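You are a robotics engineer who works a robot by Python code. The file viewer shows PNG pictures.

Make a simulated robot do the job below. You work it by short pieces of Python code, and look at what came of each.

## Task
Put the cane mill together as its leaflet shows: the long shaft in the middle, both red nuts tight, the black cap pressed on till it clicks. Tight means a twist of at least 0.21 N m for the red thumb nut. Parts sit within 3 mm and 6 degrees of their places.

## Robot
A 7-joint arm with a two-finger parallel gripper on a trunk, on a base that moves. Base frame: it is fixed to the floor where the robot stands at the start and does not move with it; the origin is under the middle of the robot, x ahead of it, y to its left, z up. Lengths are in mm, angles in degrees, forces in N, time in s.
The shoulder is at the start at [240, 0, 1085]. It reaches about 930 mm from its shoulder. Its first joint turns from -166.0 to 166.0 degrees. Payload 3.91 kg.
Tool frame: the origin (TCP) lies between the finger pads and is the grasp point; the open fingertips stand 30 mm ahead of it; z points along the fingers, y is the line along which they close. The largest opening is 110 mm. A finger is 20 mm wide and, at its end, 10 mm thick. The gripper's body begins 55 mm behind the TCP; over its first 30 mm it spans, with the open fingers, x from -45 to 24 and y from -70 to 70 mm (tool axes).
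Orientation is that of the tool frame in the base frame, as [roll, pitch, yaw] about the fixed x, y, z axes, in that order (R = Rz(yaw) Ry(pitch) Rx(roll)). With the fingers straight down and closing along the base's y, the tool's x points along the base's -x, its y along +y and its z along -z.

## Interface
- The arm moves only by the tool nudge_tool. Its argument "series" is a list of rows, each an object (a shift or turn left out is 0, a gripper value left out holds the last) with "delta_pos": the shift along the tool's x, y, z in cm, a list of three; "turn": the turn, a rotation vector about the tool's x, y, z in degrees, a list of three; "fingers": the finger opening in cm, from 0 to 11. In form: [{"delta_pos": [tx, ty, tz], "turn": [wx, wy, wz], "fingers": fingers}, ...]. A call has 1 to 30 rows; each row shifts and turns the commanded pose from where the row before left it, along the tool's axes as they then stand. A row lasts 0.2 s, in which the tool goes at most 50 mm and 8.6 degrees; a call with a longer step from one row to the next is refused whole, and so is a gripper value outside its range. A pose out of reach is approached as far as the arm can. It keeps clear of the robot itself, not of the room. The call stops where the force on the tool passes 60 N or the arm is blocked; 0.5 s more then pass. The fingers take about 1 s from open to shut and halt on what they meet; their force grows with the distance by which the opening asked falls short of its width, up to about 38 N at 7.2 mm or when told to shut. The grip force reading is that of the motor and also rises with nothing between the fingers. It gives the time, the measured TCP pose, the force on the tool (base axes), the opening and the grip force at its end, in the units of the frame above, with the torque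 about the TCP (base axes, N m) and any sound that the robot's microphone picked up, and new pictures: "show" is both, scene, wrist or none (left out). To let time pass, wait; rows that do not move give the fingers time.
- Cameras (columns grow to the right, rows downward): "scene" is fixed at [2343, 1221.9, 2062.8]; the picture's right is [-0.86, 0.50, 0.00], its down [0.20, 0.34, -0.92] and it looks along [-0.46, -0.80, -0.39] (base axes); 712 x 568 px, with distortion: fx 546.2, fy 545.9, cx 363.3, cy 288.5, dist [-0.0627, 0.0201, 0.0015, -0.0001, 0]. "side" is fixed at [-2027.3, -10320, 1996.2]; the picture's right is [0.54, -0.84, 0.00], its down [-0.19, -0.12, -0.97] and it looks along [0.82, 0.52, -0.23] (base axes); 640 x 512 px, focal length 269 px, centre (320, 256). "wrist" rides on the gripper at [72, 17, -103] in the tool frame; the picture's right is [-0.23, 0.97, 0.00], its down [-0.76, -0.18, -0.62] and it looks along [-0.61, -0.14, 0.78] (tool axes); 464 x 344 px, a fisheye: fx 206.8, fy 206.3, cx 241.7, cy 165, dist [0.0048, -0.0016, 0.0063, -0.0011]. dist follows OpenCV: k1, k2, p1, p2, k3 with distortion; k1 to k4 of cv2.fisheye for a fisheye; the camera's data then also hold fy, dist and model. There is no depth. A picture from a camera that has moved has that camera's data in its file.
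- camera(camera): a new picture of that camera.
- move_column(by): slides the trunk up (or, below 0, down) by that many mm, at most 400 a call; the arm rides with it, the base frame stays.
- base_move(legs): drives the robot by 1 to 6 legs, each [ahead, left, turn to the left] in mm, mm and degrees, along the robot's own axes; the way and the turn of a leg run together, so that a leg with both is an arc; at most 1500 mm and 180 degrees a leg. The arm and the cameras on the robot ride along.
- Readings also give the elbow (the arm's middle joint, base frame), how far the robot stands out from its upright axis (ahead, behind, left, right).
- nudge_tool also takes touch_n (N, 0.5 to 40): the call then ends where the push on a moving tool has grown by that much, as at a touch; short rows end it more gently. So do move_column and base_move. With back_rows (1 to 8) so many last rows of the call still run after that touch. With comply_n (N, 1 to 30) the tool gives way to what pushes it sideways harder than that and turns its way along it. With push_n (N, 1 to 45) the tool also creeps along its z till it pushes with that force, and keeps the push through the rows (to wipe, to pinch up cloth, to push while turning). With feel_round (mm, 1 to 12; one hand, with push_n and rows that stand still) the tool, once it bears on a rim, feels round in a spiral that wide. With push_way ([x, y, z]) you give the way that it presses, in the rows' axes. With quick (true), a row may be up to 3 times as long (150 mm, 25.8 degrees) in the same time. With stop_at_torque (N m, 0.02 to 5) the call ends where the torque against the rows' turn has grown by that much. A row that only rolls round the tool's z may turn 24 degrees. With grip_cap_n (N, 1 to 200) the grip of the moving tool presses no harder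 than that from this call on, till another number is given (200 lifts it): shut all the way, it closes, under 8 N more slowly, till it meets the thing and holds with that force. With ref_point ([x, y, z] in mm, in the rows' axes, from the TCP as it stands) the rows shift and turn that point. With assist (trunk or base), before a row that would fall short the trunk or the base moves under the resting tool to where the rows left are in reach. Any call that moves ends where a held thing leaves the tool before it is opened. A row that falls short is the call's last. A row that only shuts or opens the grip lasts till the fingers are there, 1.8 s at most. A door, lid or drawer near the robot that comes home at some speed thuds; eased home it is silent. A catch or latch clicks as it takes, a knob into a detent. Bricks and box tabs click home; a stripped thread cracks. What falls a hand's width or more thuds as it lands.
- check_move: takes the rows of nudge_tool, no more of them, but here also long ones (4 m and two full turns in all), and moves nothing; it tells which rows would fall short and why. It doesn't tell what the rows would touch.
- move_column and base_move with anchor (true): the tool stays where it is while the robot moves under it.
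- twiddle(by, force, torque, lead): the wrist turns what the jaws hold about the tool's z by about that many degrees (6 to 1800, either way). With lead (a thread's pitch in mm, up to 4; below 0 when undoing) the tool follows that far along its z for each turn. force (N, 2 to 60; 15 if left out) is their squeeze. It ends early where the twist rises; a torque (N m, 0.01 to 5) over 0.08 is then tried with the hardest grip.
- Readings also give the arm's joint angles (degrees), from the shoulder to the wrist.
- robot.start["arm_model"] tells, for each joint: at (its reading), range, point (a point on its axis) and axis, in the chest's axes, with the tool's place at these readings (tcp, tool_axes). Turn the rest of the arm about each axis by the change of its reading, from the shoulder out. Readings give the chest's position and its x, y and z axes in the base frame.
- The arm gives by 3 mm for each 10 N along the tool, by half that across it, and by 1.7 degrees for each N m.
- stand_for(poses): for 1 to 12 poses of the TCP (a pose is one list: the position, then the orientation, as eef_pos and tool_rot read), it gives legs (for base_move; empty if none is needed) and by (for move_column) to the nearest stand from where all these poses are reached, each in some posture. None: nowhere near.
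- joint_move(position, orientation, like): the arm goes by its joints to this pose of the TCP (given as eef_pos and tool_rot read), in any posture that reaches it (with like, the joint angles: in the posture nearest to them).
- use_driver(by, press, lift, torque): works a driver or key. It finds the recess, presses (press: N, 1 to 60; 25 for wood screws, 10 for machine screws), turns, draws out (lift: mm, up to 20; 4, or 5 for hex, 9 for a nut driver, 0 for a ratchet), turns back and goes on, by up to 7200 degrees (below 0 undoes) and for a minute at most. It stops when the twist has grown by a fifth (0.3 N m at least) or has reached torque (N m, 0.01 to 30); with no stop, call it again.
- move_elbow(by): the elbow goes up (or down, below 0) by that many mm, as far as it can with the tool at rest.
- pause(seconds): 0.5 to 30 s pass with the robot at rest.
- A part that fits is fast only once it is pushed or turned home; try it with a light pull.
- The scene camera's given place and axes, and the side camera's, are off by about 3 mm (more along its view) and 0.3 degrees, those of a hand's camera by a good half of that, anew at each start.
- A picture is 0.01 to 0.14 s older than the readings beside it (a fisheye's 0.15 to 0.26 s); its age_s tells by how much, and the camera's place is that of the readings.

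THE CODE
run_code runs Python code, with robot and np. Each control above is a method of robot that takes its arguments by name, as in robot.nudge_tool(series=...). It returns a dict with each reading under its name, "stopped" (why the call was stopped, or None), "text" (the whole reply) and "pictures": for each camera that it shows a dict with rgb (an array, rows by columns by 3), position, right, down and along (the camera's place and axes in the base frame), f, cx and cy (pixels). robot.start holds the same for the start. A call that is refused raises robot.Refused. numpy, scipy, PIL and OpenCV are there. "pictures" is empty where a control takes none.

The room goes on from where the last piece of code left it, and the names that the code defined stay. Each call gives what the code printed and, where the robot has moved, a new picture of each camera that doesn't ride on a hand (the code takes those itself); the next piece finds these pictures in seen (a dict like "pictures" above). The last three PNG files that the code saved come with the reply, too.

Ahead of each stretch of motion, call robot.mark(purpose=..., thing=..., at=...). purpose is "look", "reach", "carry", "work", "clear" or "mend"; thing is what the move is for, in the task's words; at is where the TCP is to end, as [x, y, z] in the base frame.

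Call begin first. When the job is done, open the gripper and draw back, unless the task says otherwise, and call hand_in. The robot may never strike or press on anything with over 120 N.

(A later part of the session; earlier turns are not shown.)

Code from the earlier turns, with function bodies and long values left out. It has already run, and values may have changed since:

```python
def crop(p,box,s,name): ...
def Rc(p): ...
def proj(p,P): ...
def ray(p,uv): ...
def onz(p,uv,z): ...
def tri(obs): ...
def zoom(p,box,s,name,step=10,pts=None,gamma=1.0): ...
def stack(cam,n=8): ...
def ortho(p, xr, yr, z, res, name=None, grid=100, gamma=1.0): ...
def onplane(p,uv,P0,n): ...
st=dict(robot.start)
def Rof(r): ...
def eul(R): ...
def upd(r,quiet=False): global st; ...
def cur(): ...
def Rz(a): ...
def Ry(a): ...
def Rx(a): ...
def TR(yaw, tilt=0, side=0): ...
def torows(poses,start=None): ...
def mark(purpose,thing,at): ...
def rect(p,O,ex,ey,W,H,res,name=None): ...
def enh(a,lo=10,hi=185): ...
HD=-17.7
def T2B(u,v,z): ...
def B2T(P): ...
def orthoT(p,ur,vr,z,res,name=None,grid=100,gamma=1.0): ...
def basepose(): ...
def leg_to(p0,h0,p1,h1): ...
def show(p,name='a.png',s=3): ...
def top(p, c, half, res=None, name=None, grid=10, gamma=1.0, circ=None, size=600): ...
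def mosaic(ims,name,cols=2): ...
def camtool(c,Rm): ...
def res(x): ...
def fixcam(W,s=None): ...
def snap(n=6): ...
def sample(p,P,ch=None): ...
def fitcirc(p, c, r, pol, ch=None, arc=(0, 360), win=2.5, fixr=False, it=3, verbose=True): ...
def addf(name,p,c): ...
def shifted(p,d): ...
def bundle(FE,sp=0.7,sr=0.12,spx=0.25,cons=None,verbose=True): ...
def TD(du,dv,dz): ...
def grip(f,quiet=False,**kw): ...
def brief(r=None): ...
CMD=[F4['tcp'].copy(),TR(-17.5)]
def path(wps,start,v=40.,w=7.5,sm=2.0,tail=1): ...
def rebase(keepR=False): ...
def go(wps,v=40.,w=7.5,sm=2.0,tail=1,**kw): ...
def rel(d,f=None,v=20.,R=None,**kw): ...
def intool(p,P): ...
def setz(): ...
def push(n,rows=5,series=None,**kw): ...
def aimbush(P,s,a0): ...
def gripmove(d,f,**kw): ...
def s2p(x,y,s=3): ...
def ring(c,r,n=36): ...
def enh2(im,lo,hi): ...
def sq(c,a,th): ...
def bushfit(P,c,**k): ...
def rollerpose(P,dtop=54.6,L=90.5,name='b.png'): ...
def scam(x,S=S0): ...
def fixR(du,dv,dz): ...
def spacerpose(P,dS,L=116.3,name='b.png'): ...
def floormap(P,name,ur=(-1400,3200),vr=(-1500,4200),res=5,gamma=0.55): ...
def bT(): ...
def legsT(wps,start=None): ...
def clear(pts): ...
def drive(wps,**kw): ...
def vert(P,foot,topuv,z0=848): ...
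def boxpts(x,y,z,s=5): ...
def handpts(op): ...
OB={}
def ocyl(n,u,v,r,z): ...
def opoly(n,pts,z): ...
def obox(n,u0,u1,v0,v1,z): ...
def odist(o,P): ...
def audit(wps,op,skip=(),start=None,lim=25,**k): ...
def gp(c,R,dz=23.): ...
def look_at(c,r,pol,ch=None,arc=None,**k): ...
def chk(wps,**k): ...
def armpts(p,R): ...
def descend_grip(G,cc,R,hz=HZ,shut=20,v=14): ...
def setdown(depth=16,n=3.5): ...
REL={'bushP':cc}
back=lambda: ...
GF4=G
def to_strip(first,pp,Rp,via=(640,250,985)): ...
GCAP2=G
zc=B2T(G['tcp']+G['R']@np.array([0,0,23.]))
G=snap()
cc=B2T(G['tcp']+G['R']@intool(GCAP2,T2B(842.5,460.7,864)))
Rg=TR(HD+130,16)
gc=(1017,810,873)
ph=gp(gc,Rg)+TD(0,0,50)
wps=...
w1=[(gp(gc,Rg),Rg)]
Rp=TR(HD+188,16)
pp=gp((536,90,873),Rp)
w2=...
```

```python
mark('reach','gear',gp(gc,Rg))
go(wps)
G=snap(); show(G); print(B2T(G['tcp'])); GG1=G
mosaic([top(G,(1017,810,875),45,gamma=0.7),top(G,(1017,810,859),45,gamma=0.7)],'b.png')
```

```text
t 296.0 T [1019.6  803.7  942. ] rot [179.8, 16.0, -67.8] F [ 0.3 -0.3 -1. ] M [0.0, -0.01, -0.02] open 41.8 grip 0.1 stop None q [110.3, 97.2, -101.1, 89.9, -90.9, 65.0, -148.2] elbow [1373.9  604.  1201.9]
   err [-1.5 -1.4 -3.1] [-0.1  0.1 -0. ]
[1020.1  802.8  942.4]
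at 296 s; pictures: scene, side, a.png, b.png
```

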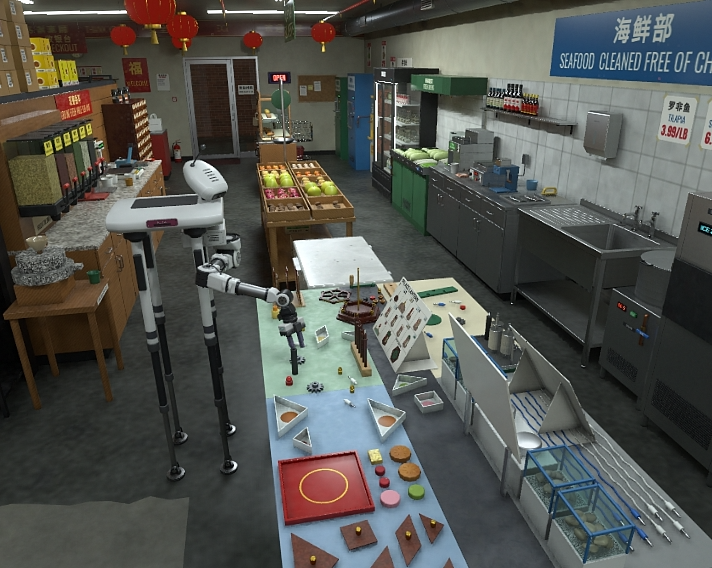

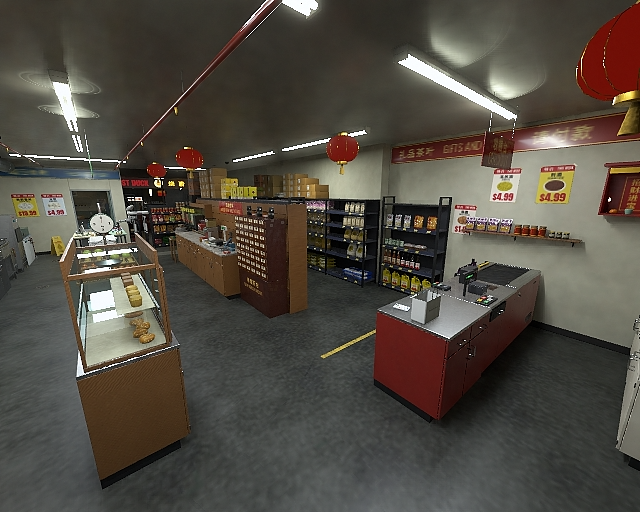

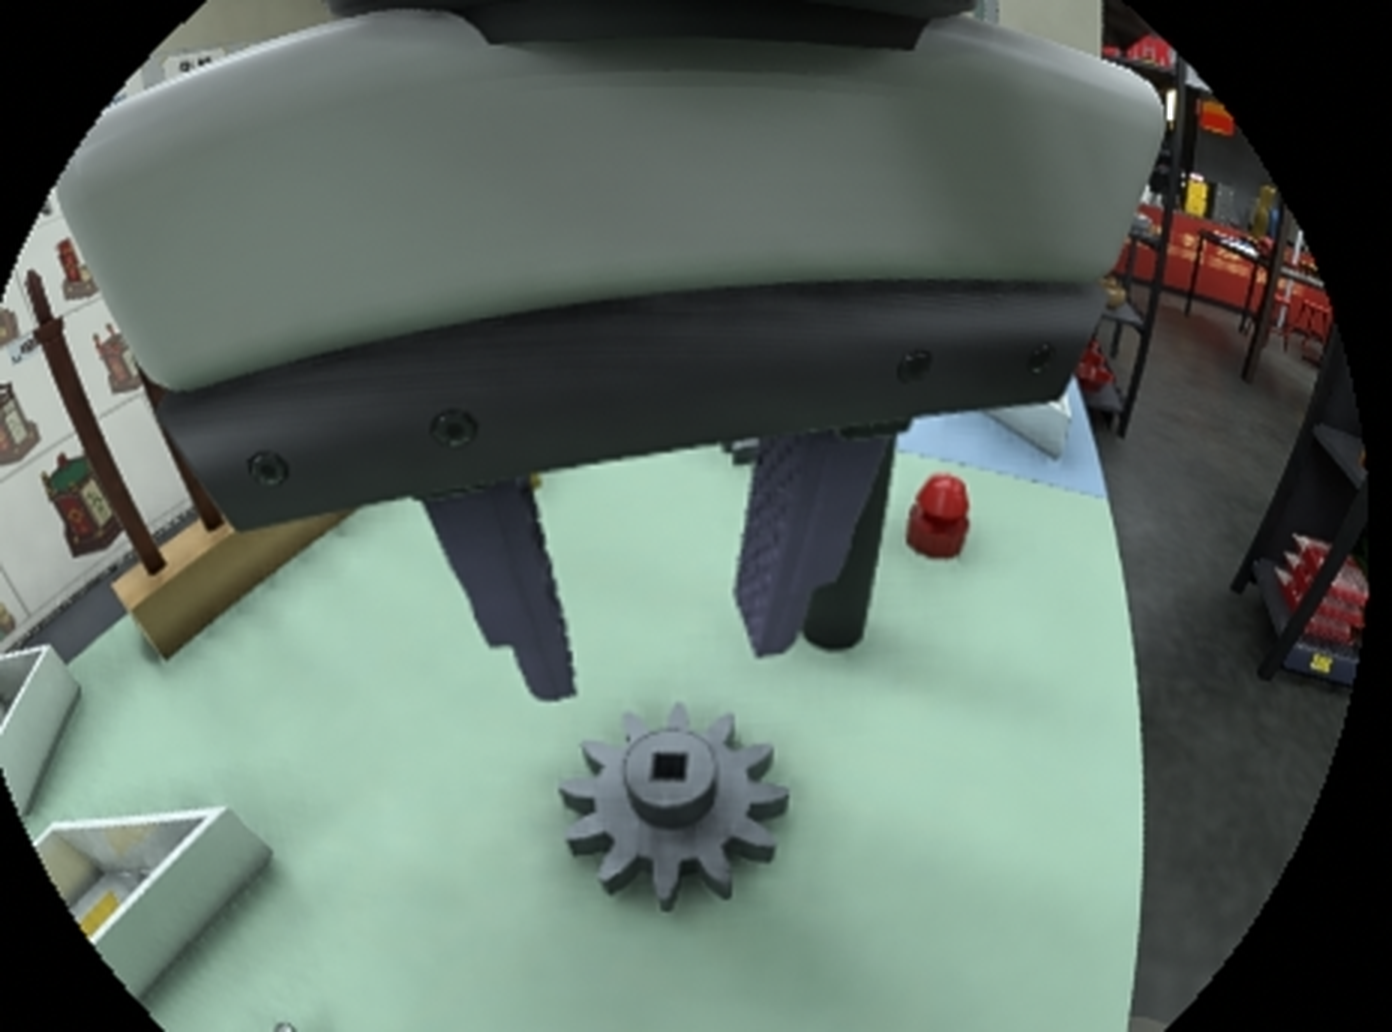

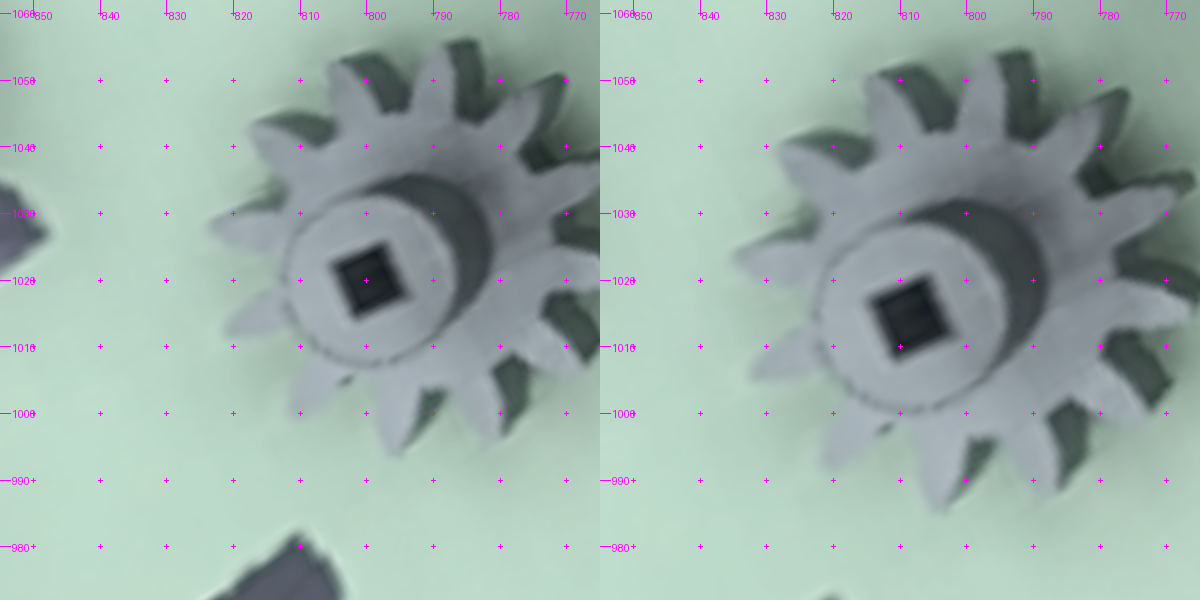

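```python
G=descend_grip(G,(1019.7,799.6),Rg,hz=872.5,shut=15)
GG1b=G
zc=B2T(G['tcp']+G['R']@np.array([0,0,23.])); print(zc); show(G)
```

```text
t 297.5 T [1027.6  796.6  893.1] rot [179.9, 16.0, -67.8] F [0.  0.  1.8] M [-0.03, 0.0, -0.02] open 41.8 grip 0.0 stop None q [110.8, 94.1, -104.9, 91.3, -95.1, 61.3, -146.2] elbow [1382.6  603.4 1181. ]
   err [ 3.9  1.9 -1.5] [-0.1  0.1 -0.1]
grip 26.1 [1028.   796.5  894.1] [0.1, -1.1, 3.0]
[1023.9  801.3  872. ]
at 299 s; pictures: scene, side, a.png
```

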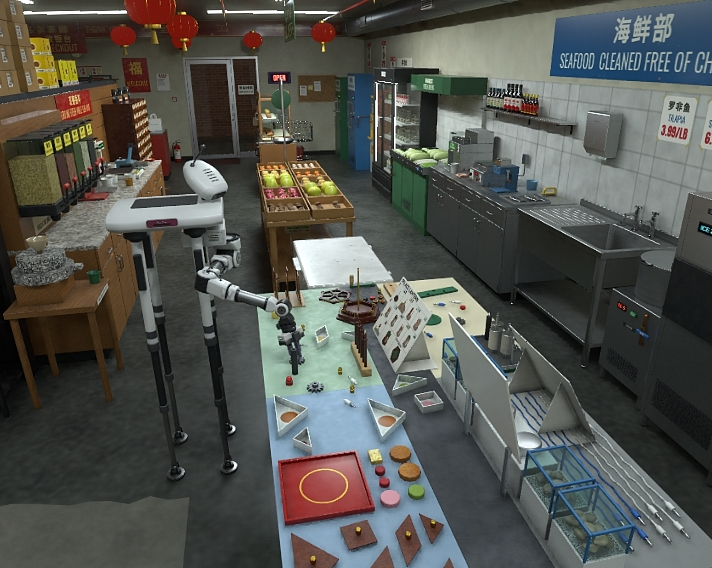

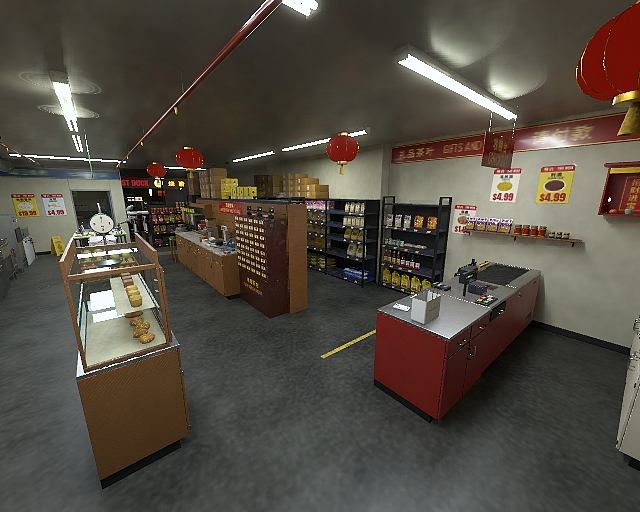

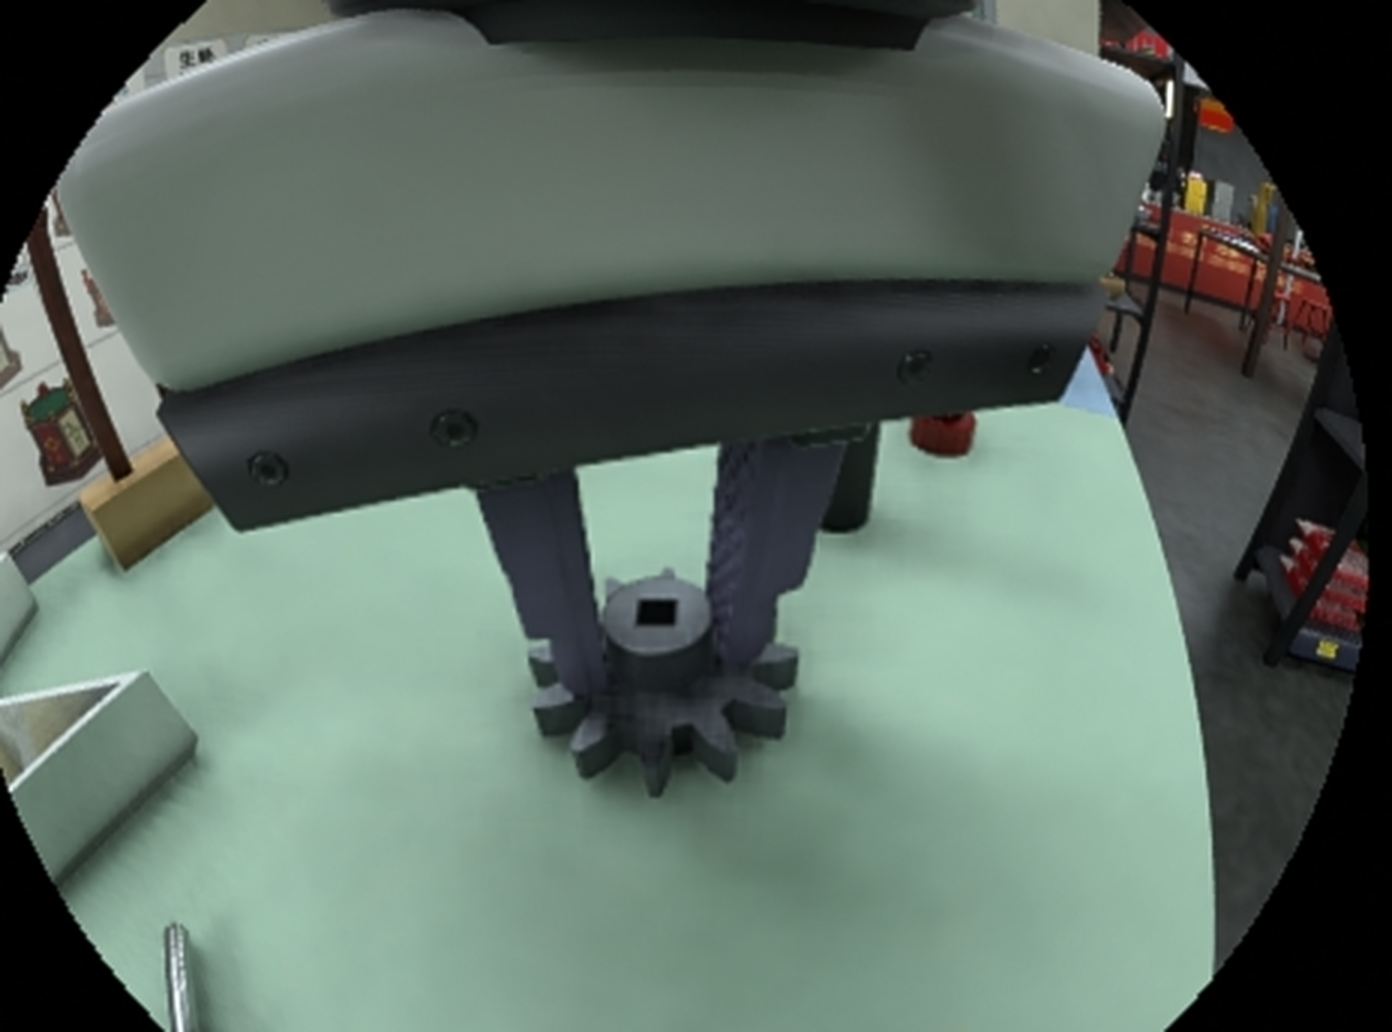

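```python
del OB['gear1'], OB['gear1 hub']
CMD[0]=G['tcp'].copy()
Rp=TR(HD+188,16)
pp=gp((537,93,zc[2]),Rp)
w2=[(CMD[0]+TD(0,-3,45),None,None,25),(T2B(1000,720,1020),None),(T2B(920,500,1020),TR(HD+155,16)),(T2B(790,270,1010),Rp),(T2B(600,135,990),Rp),(pp+TD(5,3,55),Rp),(pp+[0,0,9],Rp,None,16)]
audit(w2,26); chk(w2)
mark('carry','gear',pp)
go(w2)
G=snap(); show(G); print(B2T(G['tcp']))
```

```text
rows 31 max stretch 709 {('crankS', 'hand'): (22, 29)}
in reach
  >> mean force: [0.29, 0.12, -2.38]
t 305.3 T [539.6  94.3 906.2] rot [179.9, 16.4, -9.9] F [-0.6  1.1 -1.6] M [0.02, 0.03, -0.04] open 23.1 grip 31.0 stop None q [4.8, 87.7, -99.9, 32.7, -88.8, 67.4, -157.7] elbow [ 926.3  242.8 1144.7]
   err [-3.7  0.4  3.1] [-0.2  0.4 -0.2]
[540.5  93.9 906.5]
at 305 s; pictures: scene, side, a.png
```

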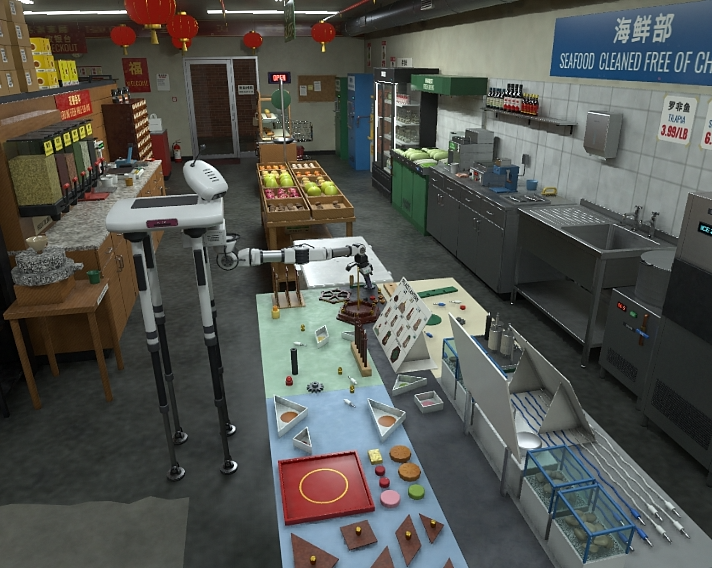

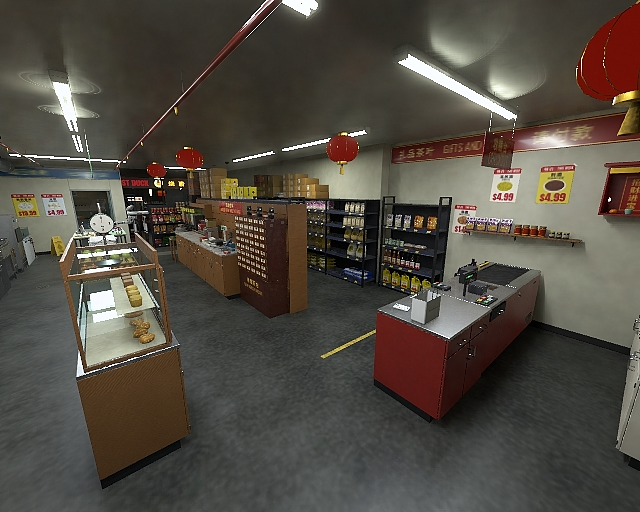

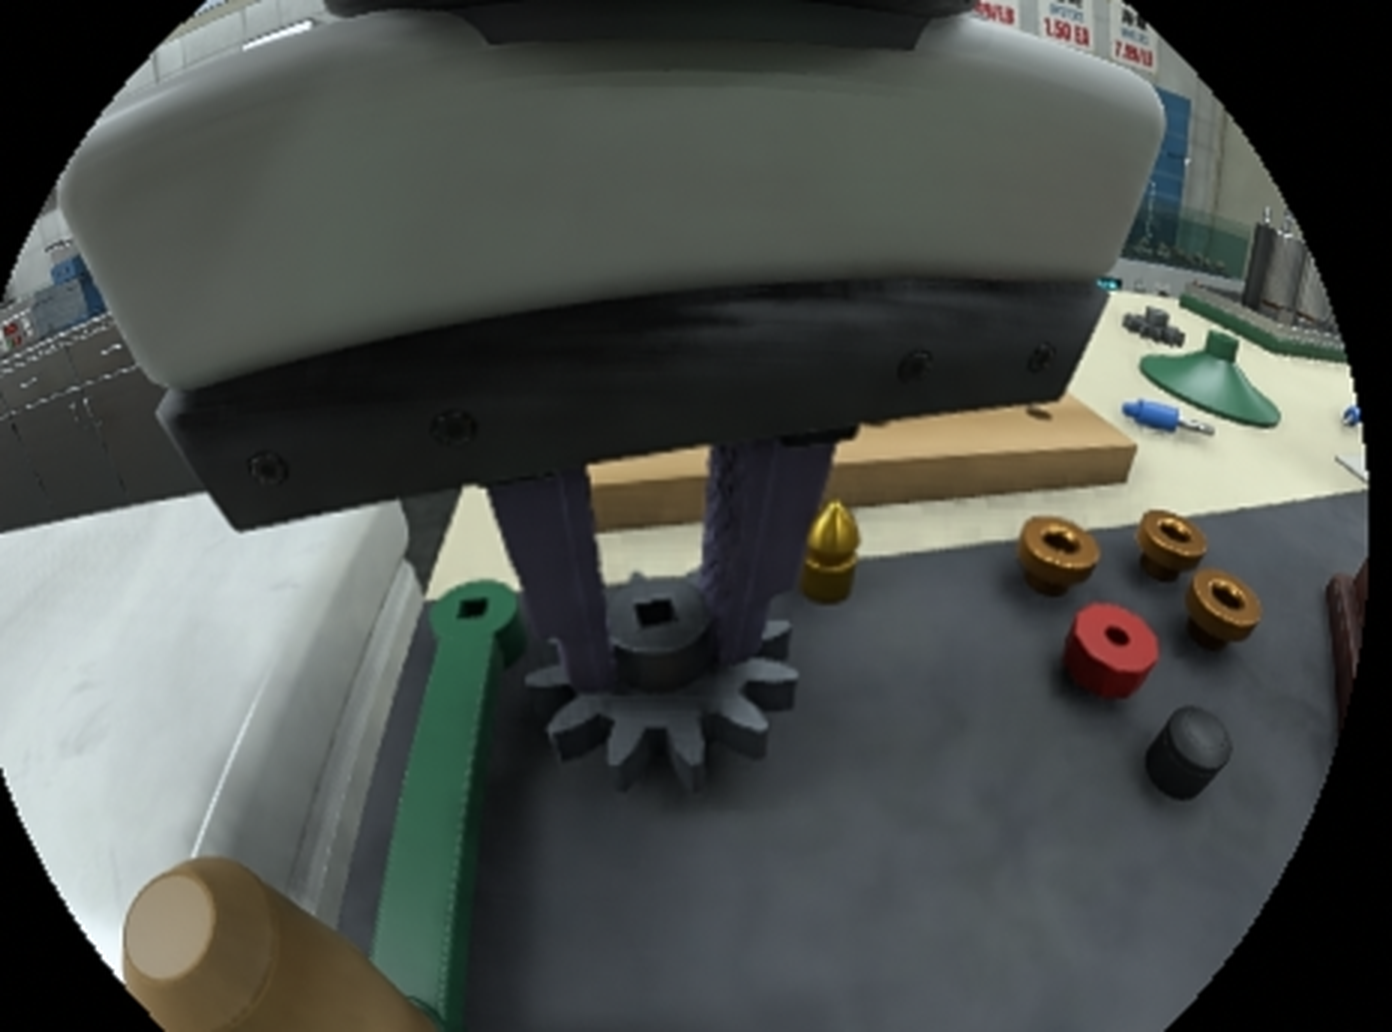

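```python
GG1c=G
G=setdown(20,5)
if st['stopped']:
    CMD[0]=G['tcp'].copy()
    mark('clear','gear',T2B(620,150,1000))
    grip(38,quiet=True); brief()
    G=snap(); show(G); GG1d=G
    mosaic([top(G,(533,93,875),45,gamma=0.6),top(G,(533,93,859),45,gamma=0.6)],'b.png')
```

```text
>> stopped in row 7: the force on the tool changed by as much as was asked; the commanded pose now lies on the row's line, as far along as the tool got
STOPPED stopped in row 7: the force on the tool changed by as much as was asked; the commanded pose now lies on the row's line, as far along as the tool got
t 307.3 T [537.8  94.3 894.4] rot [179.4, 16.5, -10.0] F [ 0.1  0.6 -1.7] M [-0.01, -0.03, -0.01] open 23.1 grip 31.6 stop stopped in row 7: the force on the tool changed by as much as was asked; the commanded pose now lies on the row's line, as far along as the tool got q [4.0, 86.5, -99.8, 30.5, -88.7, 66.4, -159.0] elbow [ 928.7  233.2 1135.2]
   err [-5.5  0.4 11.3] [-0.6  0.4 -0.1]
down [539.1  94.2 894.7]
t 307.8 T [538.3  95.6 894.5] rot [179.9, 16.3, -9.8] F [-0.4  0.4 -0.8] M [0.01, 0.02, 0.02] open 38.3 grip 0.1 stop None q [3.6, 86.5, -99.9, 30.0, -88.8, 66.7, -159.2] elbow [ 928.8  235.5 1138.8]
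at 308 s; pictures: scene, side, a.png, b.png
```

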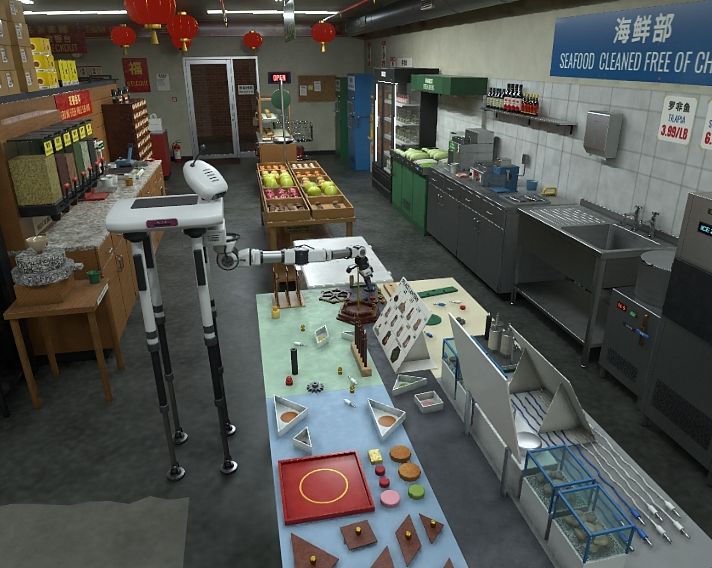

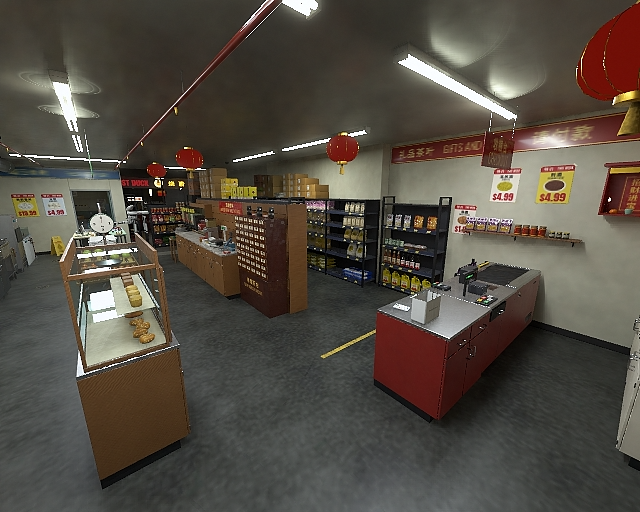

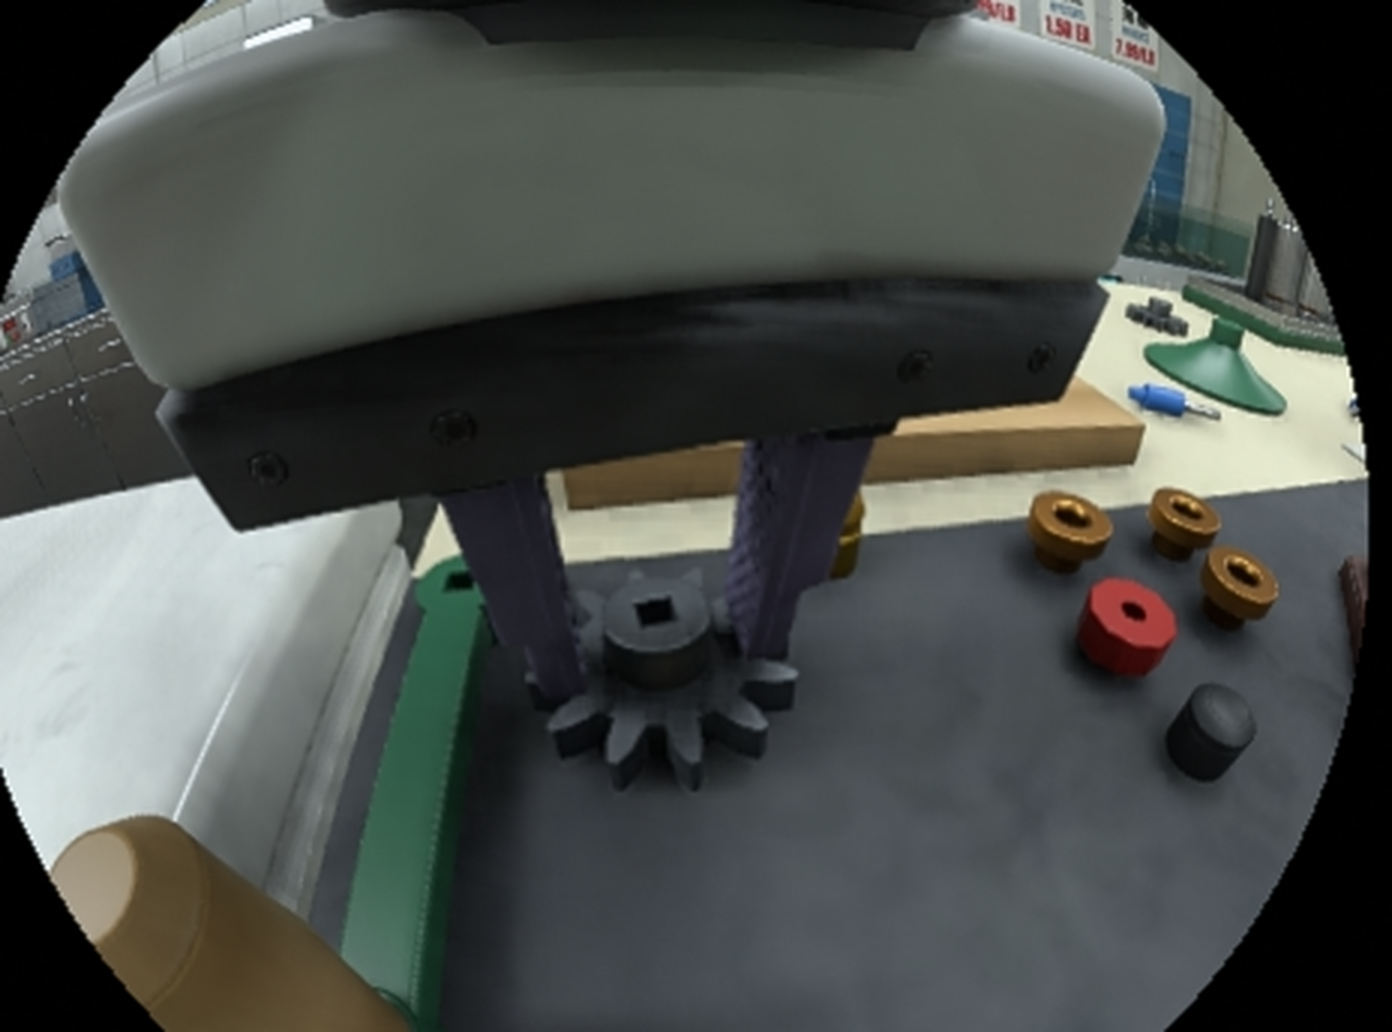

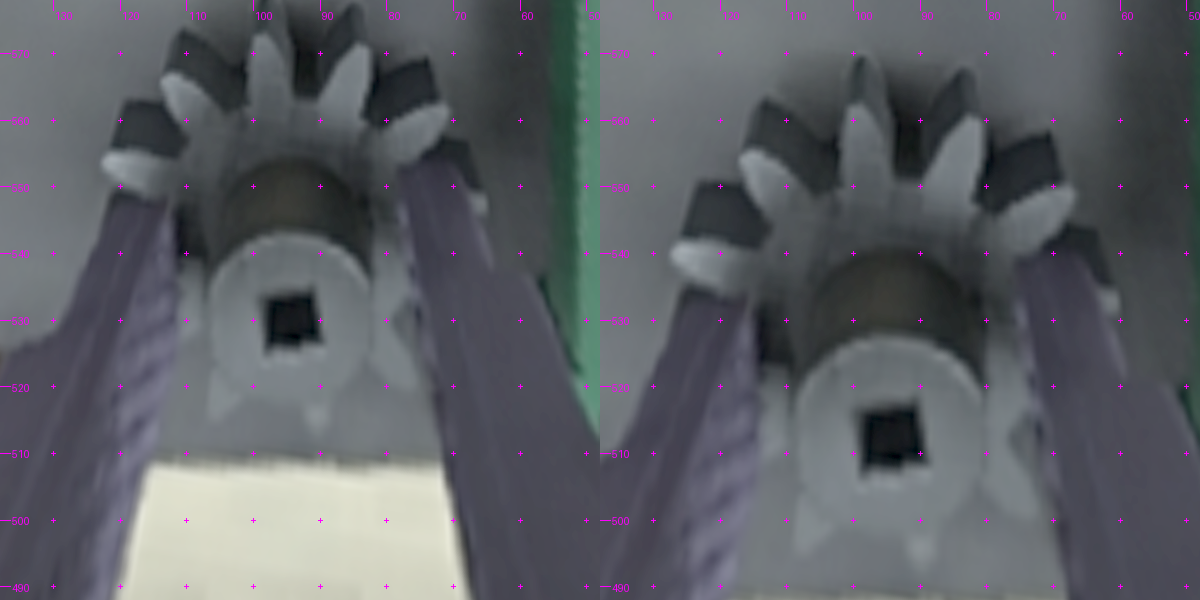

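```python
ocyl('gear1S',530,94.5,36,860); ocyl('gear1S hub',530,94.5,13,875); REL['gear1S']=np.array([530,94.5,875,8.])
CMD[0]=G['tcp'].copy()
Rm=TR(HD+135,16)
wps=[(CMD[0]+TD(3,2,55),None,None,28),(T2B(600,140,995),None),(T2B(790,275,1015),None),(T2B(900,480,1030),TR(HD+160,16)),(T2B(935,680,1030),Rm,42)]
audit(wps,38); chk(wps)
mark('reach','gear',gp((968,1038,873),Rm))
go(wps)
drive([(1528,410,181)])
G=snap(); show(G); GG2a=G
mosaic([top(GF4,(968,1038,875),45,gamma=0.7),top(G,(968,1038,875),45,gamma=0.7)],'b.png')
```

```text
rows 24 max stretch 712 {('crankS', 'hand'): (18, 0), ('gear1S', 'hand'): (11, 0), ('gear1S hub', 'hand'): (6, 0)}
in reach
t 312.8 T [ 935.7  678.8 1023.9] rot [179.8, 16.2, -62.9] F [ 1.1  0.  -0.2] M [-0.02, 0.01, -0.03] open 42.2 grip 0.1 stop None q [104.1, 106.2, -94.4, 103.9, -86.9, 70.4, -132.9] elbow [1335.8  596.9 1259.5]
   err [ 0.7 -1.2 -6.1] [ 0.   0.3 -0.1]
[[-3.9, -155.7, 0.0]] {'table': 19, 'cooler': 340, 'fruit': 1797, 'side table': 452, 'herbs': 965, 'sink': 2246}
base [1528.3  411.   180.6] chest heading 180.7
t 315.0 T [ 938.5  837.9 1024.7] rot [179.8, 16.3, -63.0] F [-0.4 -0.6  0.6] M [-0.03, 0.0, -0.01] open 42.2 grip 0.0 stop None q [104.2, 106.3, -94.4, 104.0, -87.0, 70.4, -132.8] elbow [1338.3  754.6 1264.9]
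at 315 s; pictures: scene, side, a.png, b.png
```

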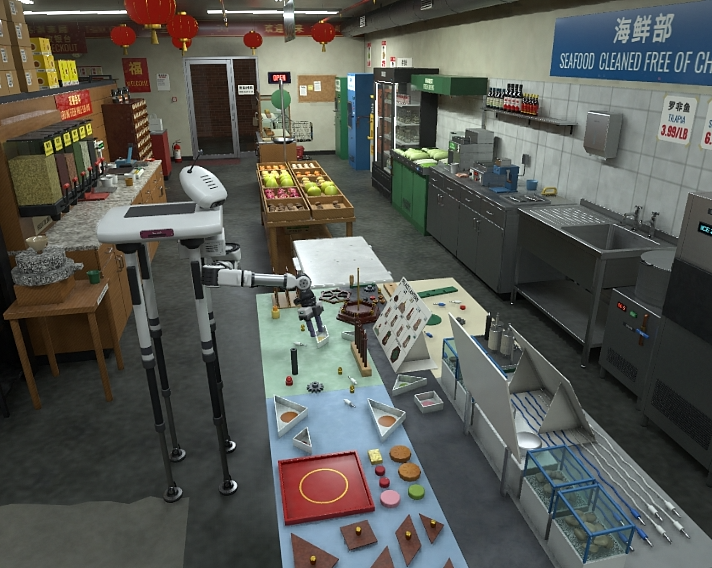

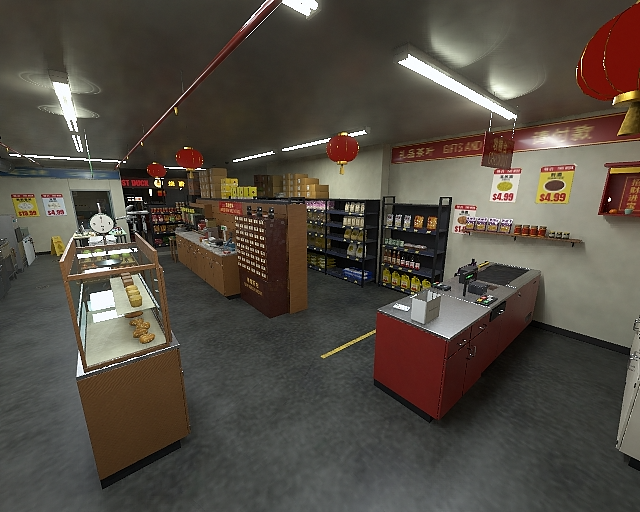

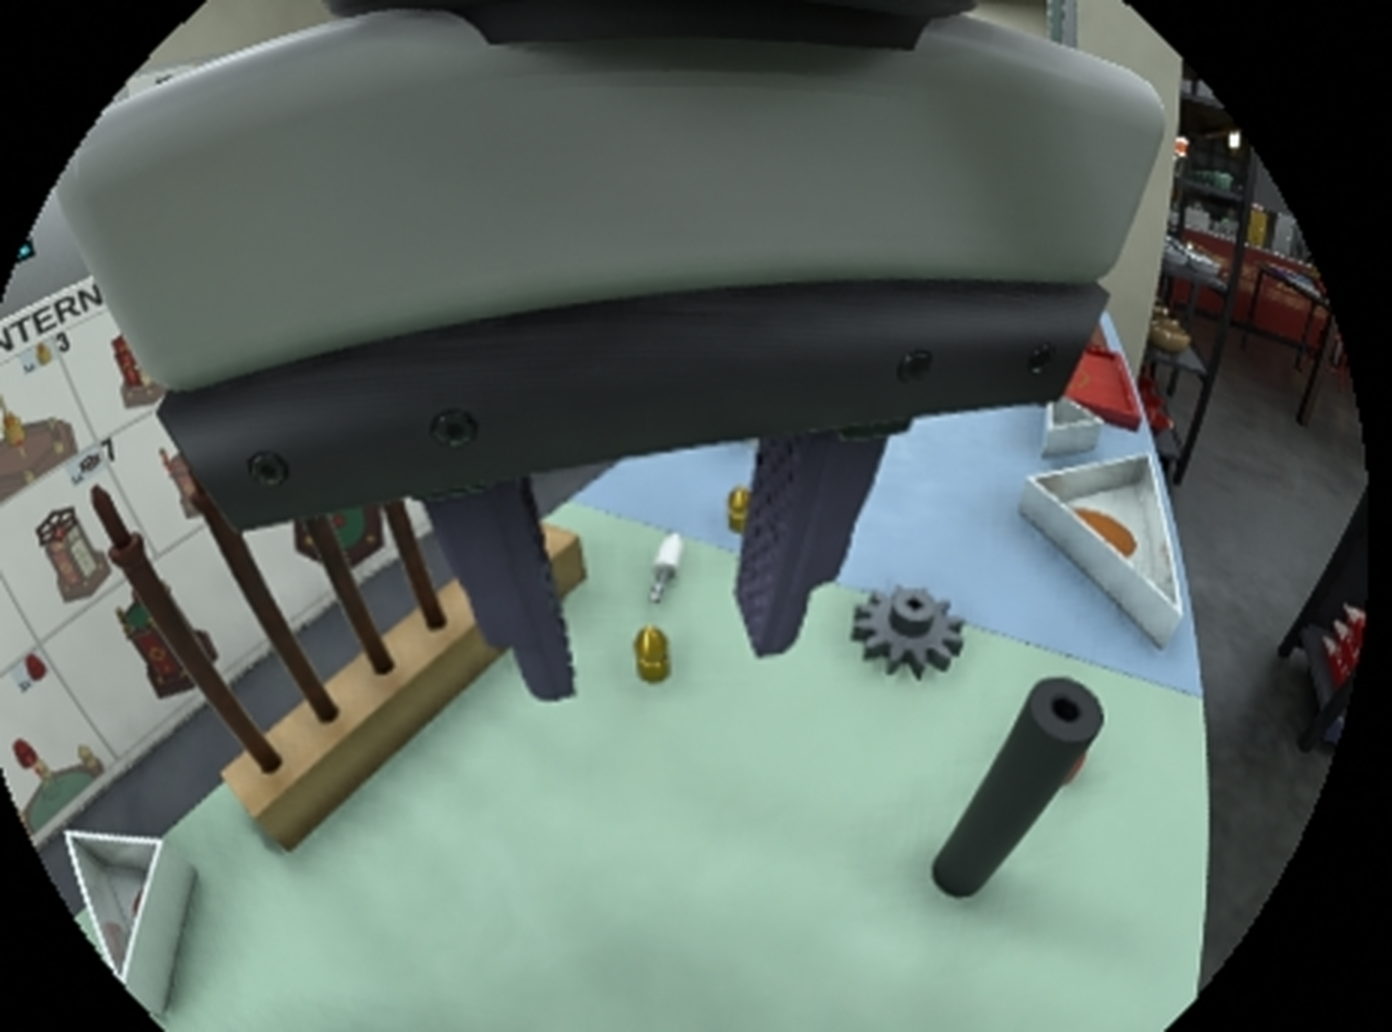

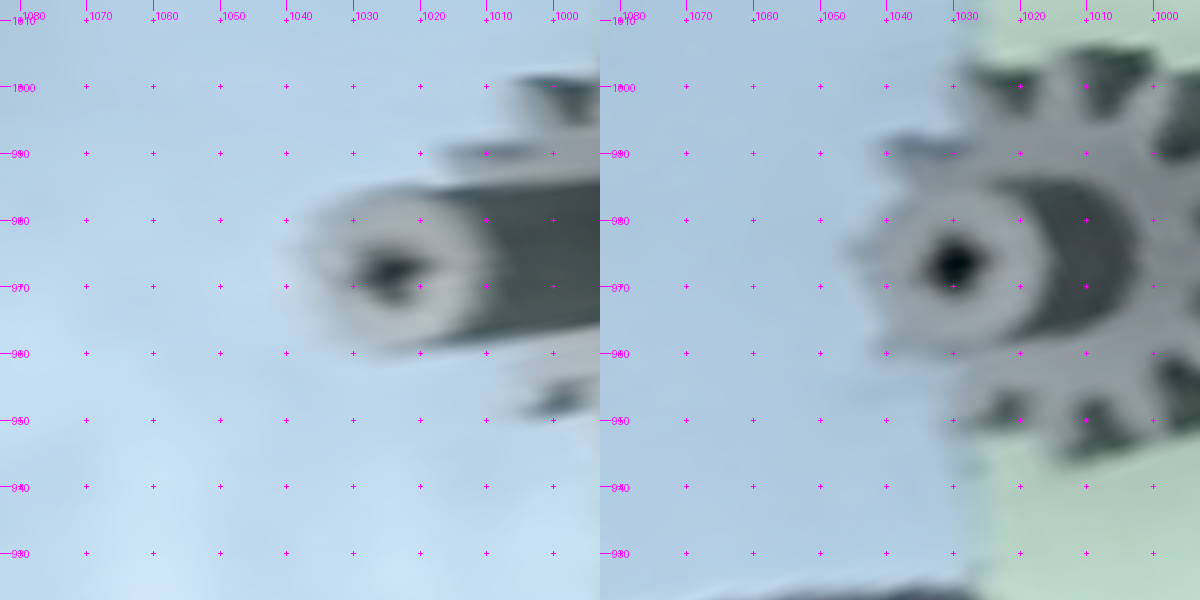

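```python
mosaic([top(G,(973,1030,875),16,gamma=0.8),top(G,(973,1030,859),45,gamma=0.7)],'b.png')
for z in (962,965,968):
    print(fitcirc(G,(1040,908,z),12.75,1,None,arc=(-20,140),win=5,fixr=True,verbose=False))
print(fitcirc(G,(1040,908,848),12.75,1,None,arc=(200,330),win=5,fixr=True,verbose=False))
print(fitcirc(GG1,(1040,908,848),12.75,1,None,arc=(220,330),win=5,fixr=True,verbose=False))
mosaic([top(G,(1040,908,965),25,gamma=0.6),top(G,(1040,908,848),25,gamma=0.7),top(GG1,(1040,908,848),25,gamma=0.7)],'a.png',cols=3)
```

```text
(array([1041.7,  900.9,  962. ]), 12.75)
(array([1036.6,  910. ,  965. ]), 12.75)
(array([1040.2,  906.6,  968. ]), 12.75)
(array([1040.7,  898.5,  848. ]), 12.75)
(array([1040.7,  898.6,  848. ]), 12.75)
at 315 s; pictures: b.png, a.png
```

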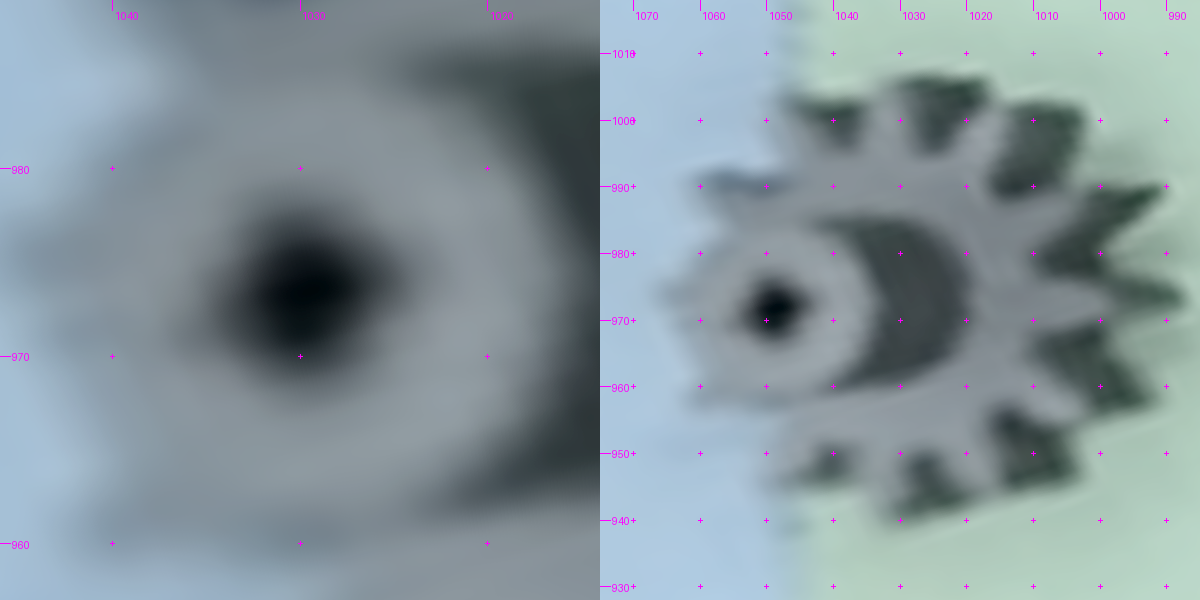

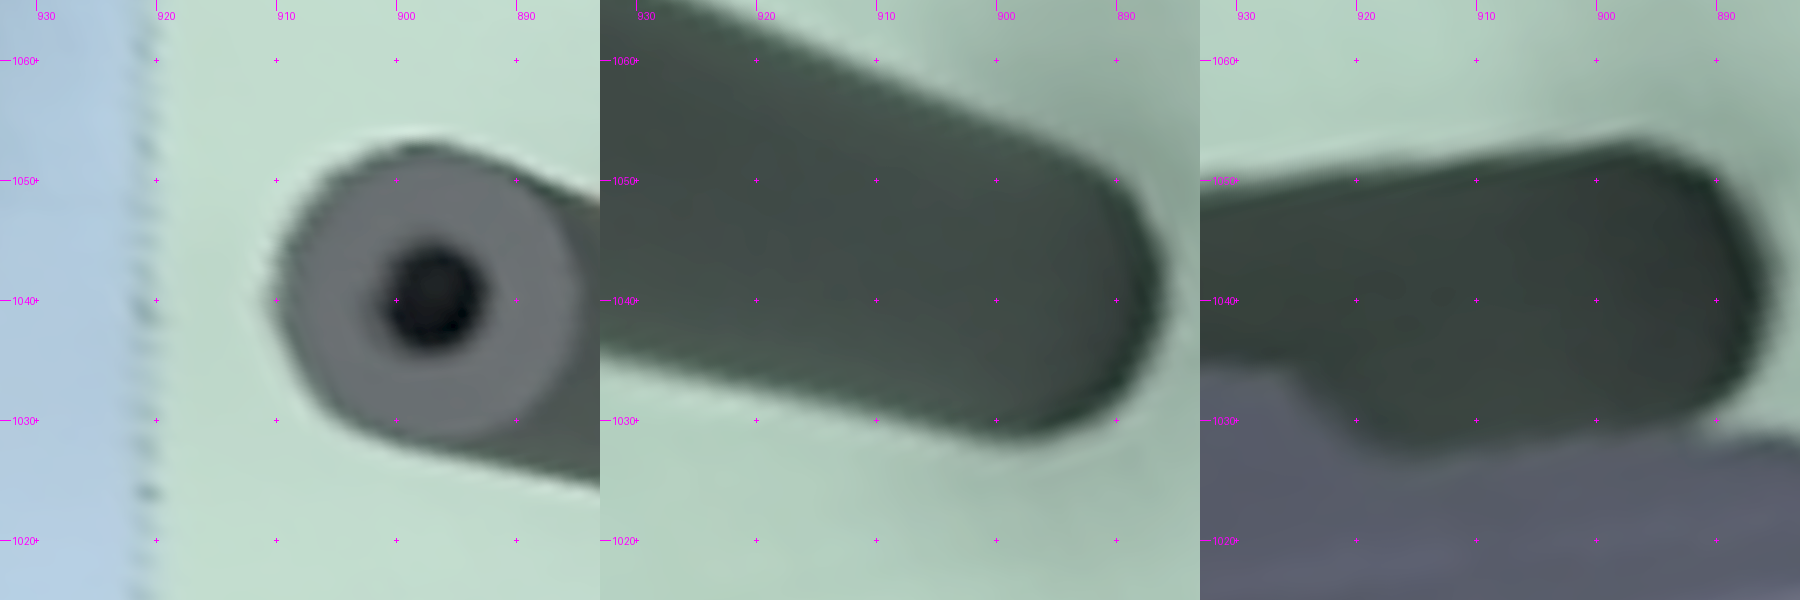

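```python
OB['spacer']=('c',(1040.6,898.4,13),966); OB['gear2']=('c',(973,1031,36),860); OB['gear2 hub']=('c',(973,1031,13),875)
Rg=TR(HD+59,12)
gc=(973,1031,872)
ph=gp(gc,Rg)+TD(0,0,50)
wps=[(T2B(950,975,1000),TR(HD+75,12)),(ph,Rg,None,25)]
audit(wps,42)
w1=[(gp(gc,Rg),Rg)]
audit(w1,42,start=[ph,Rg])
Rp=TR(HD+190,12)
pp=gp((580,160,872),Rp)
w2=[(gp(gc,Rg)+TD(0,0,50),Rg),(T2B(945,900,1030),TR(HD+80,12)),(T2B(915,600,1030),TR(HD+140,12)),(T2B(820,320,1010),TR(HD+185,12)),(T2B(690,205,990),Rp),(pp+TD(5,3,55),Rp),(pp,Rp)]
audit(w2,24,start=[gp(gc,Rg),Rg],skip=('gear2','gear2 hub'))
chk(wps+w1+w2)
```

```text
rows 15 max stretch 675 {}
rows 5 max stretch 678 {('gear2 hub', 'hand'): (8, 3), ('gear2', 'hand'): (3, 3)}
rows 33 max stretch 711 {('gear1S', 'hand'): (25, 31)}
in reach
at 315 s; pictures: scene, side
```

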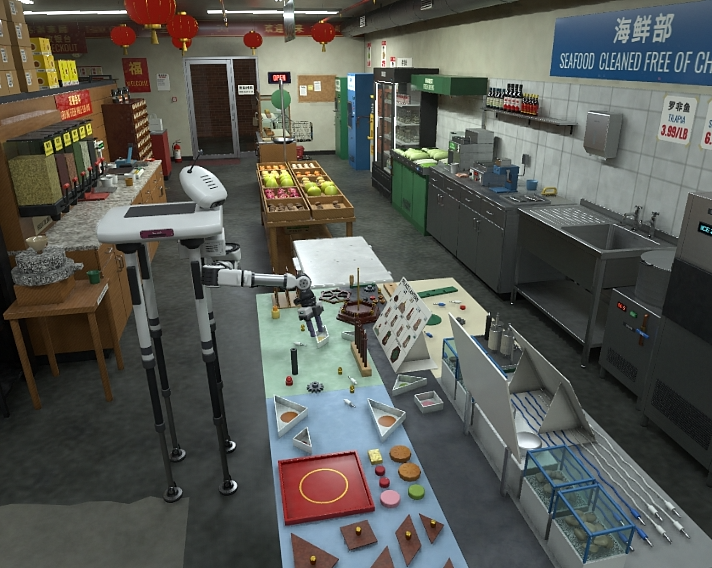

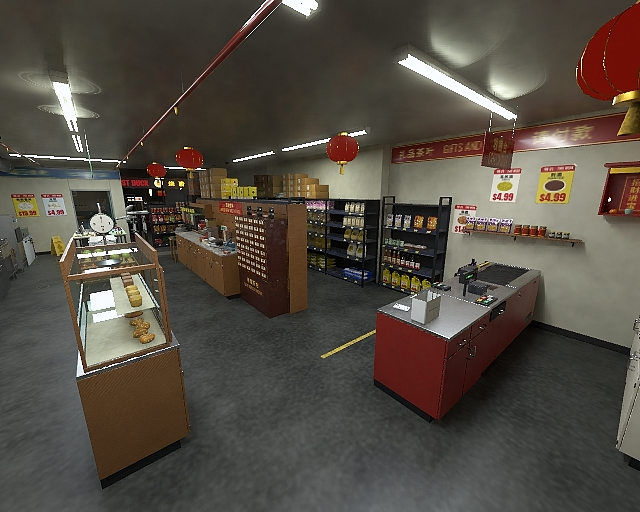

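```python
mark('reach','gear',gp(gc,Rg))
go(wps)
G=snap(); show(G); print(B2T(G['tcp'])); GG2=G
c,_=fitcirc(G,(973,1031,875),12.3,1,None,arc=(170,300),fixr=True,win=4)
mosaic([top(G,(973,1031,875),20,gamma=0.7,circ=[(c[0],c[1],12.3)]),top(G,(973,1031,859),45,gamma=0.7)],'b.png')
```

```text
t 318.3 T [ 971.6 1026.2  943.2] rot [179.9, 11.9, -138.7] F [-0.4 -0.2  0.1] M [0.02, 0.05, 0.02] open 42.2 grip 0.0 stop None q [86.2, 97.1, -107.8, 54.9, -85.8, 79.4, -90.0] elbow [1228.5  764.3 1197.8]
   err [ 1.1 -0.7 -1.3] [-0.   0.1  0. ]
[ 971.3 1024.7  943.9]
circle [ 971.  1035.2  875. ] r 12.30 rms 0.88 n 19
at 318 s; pictures: scene, side, a.png, b.png
```

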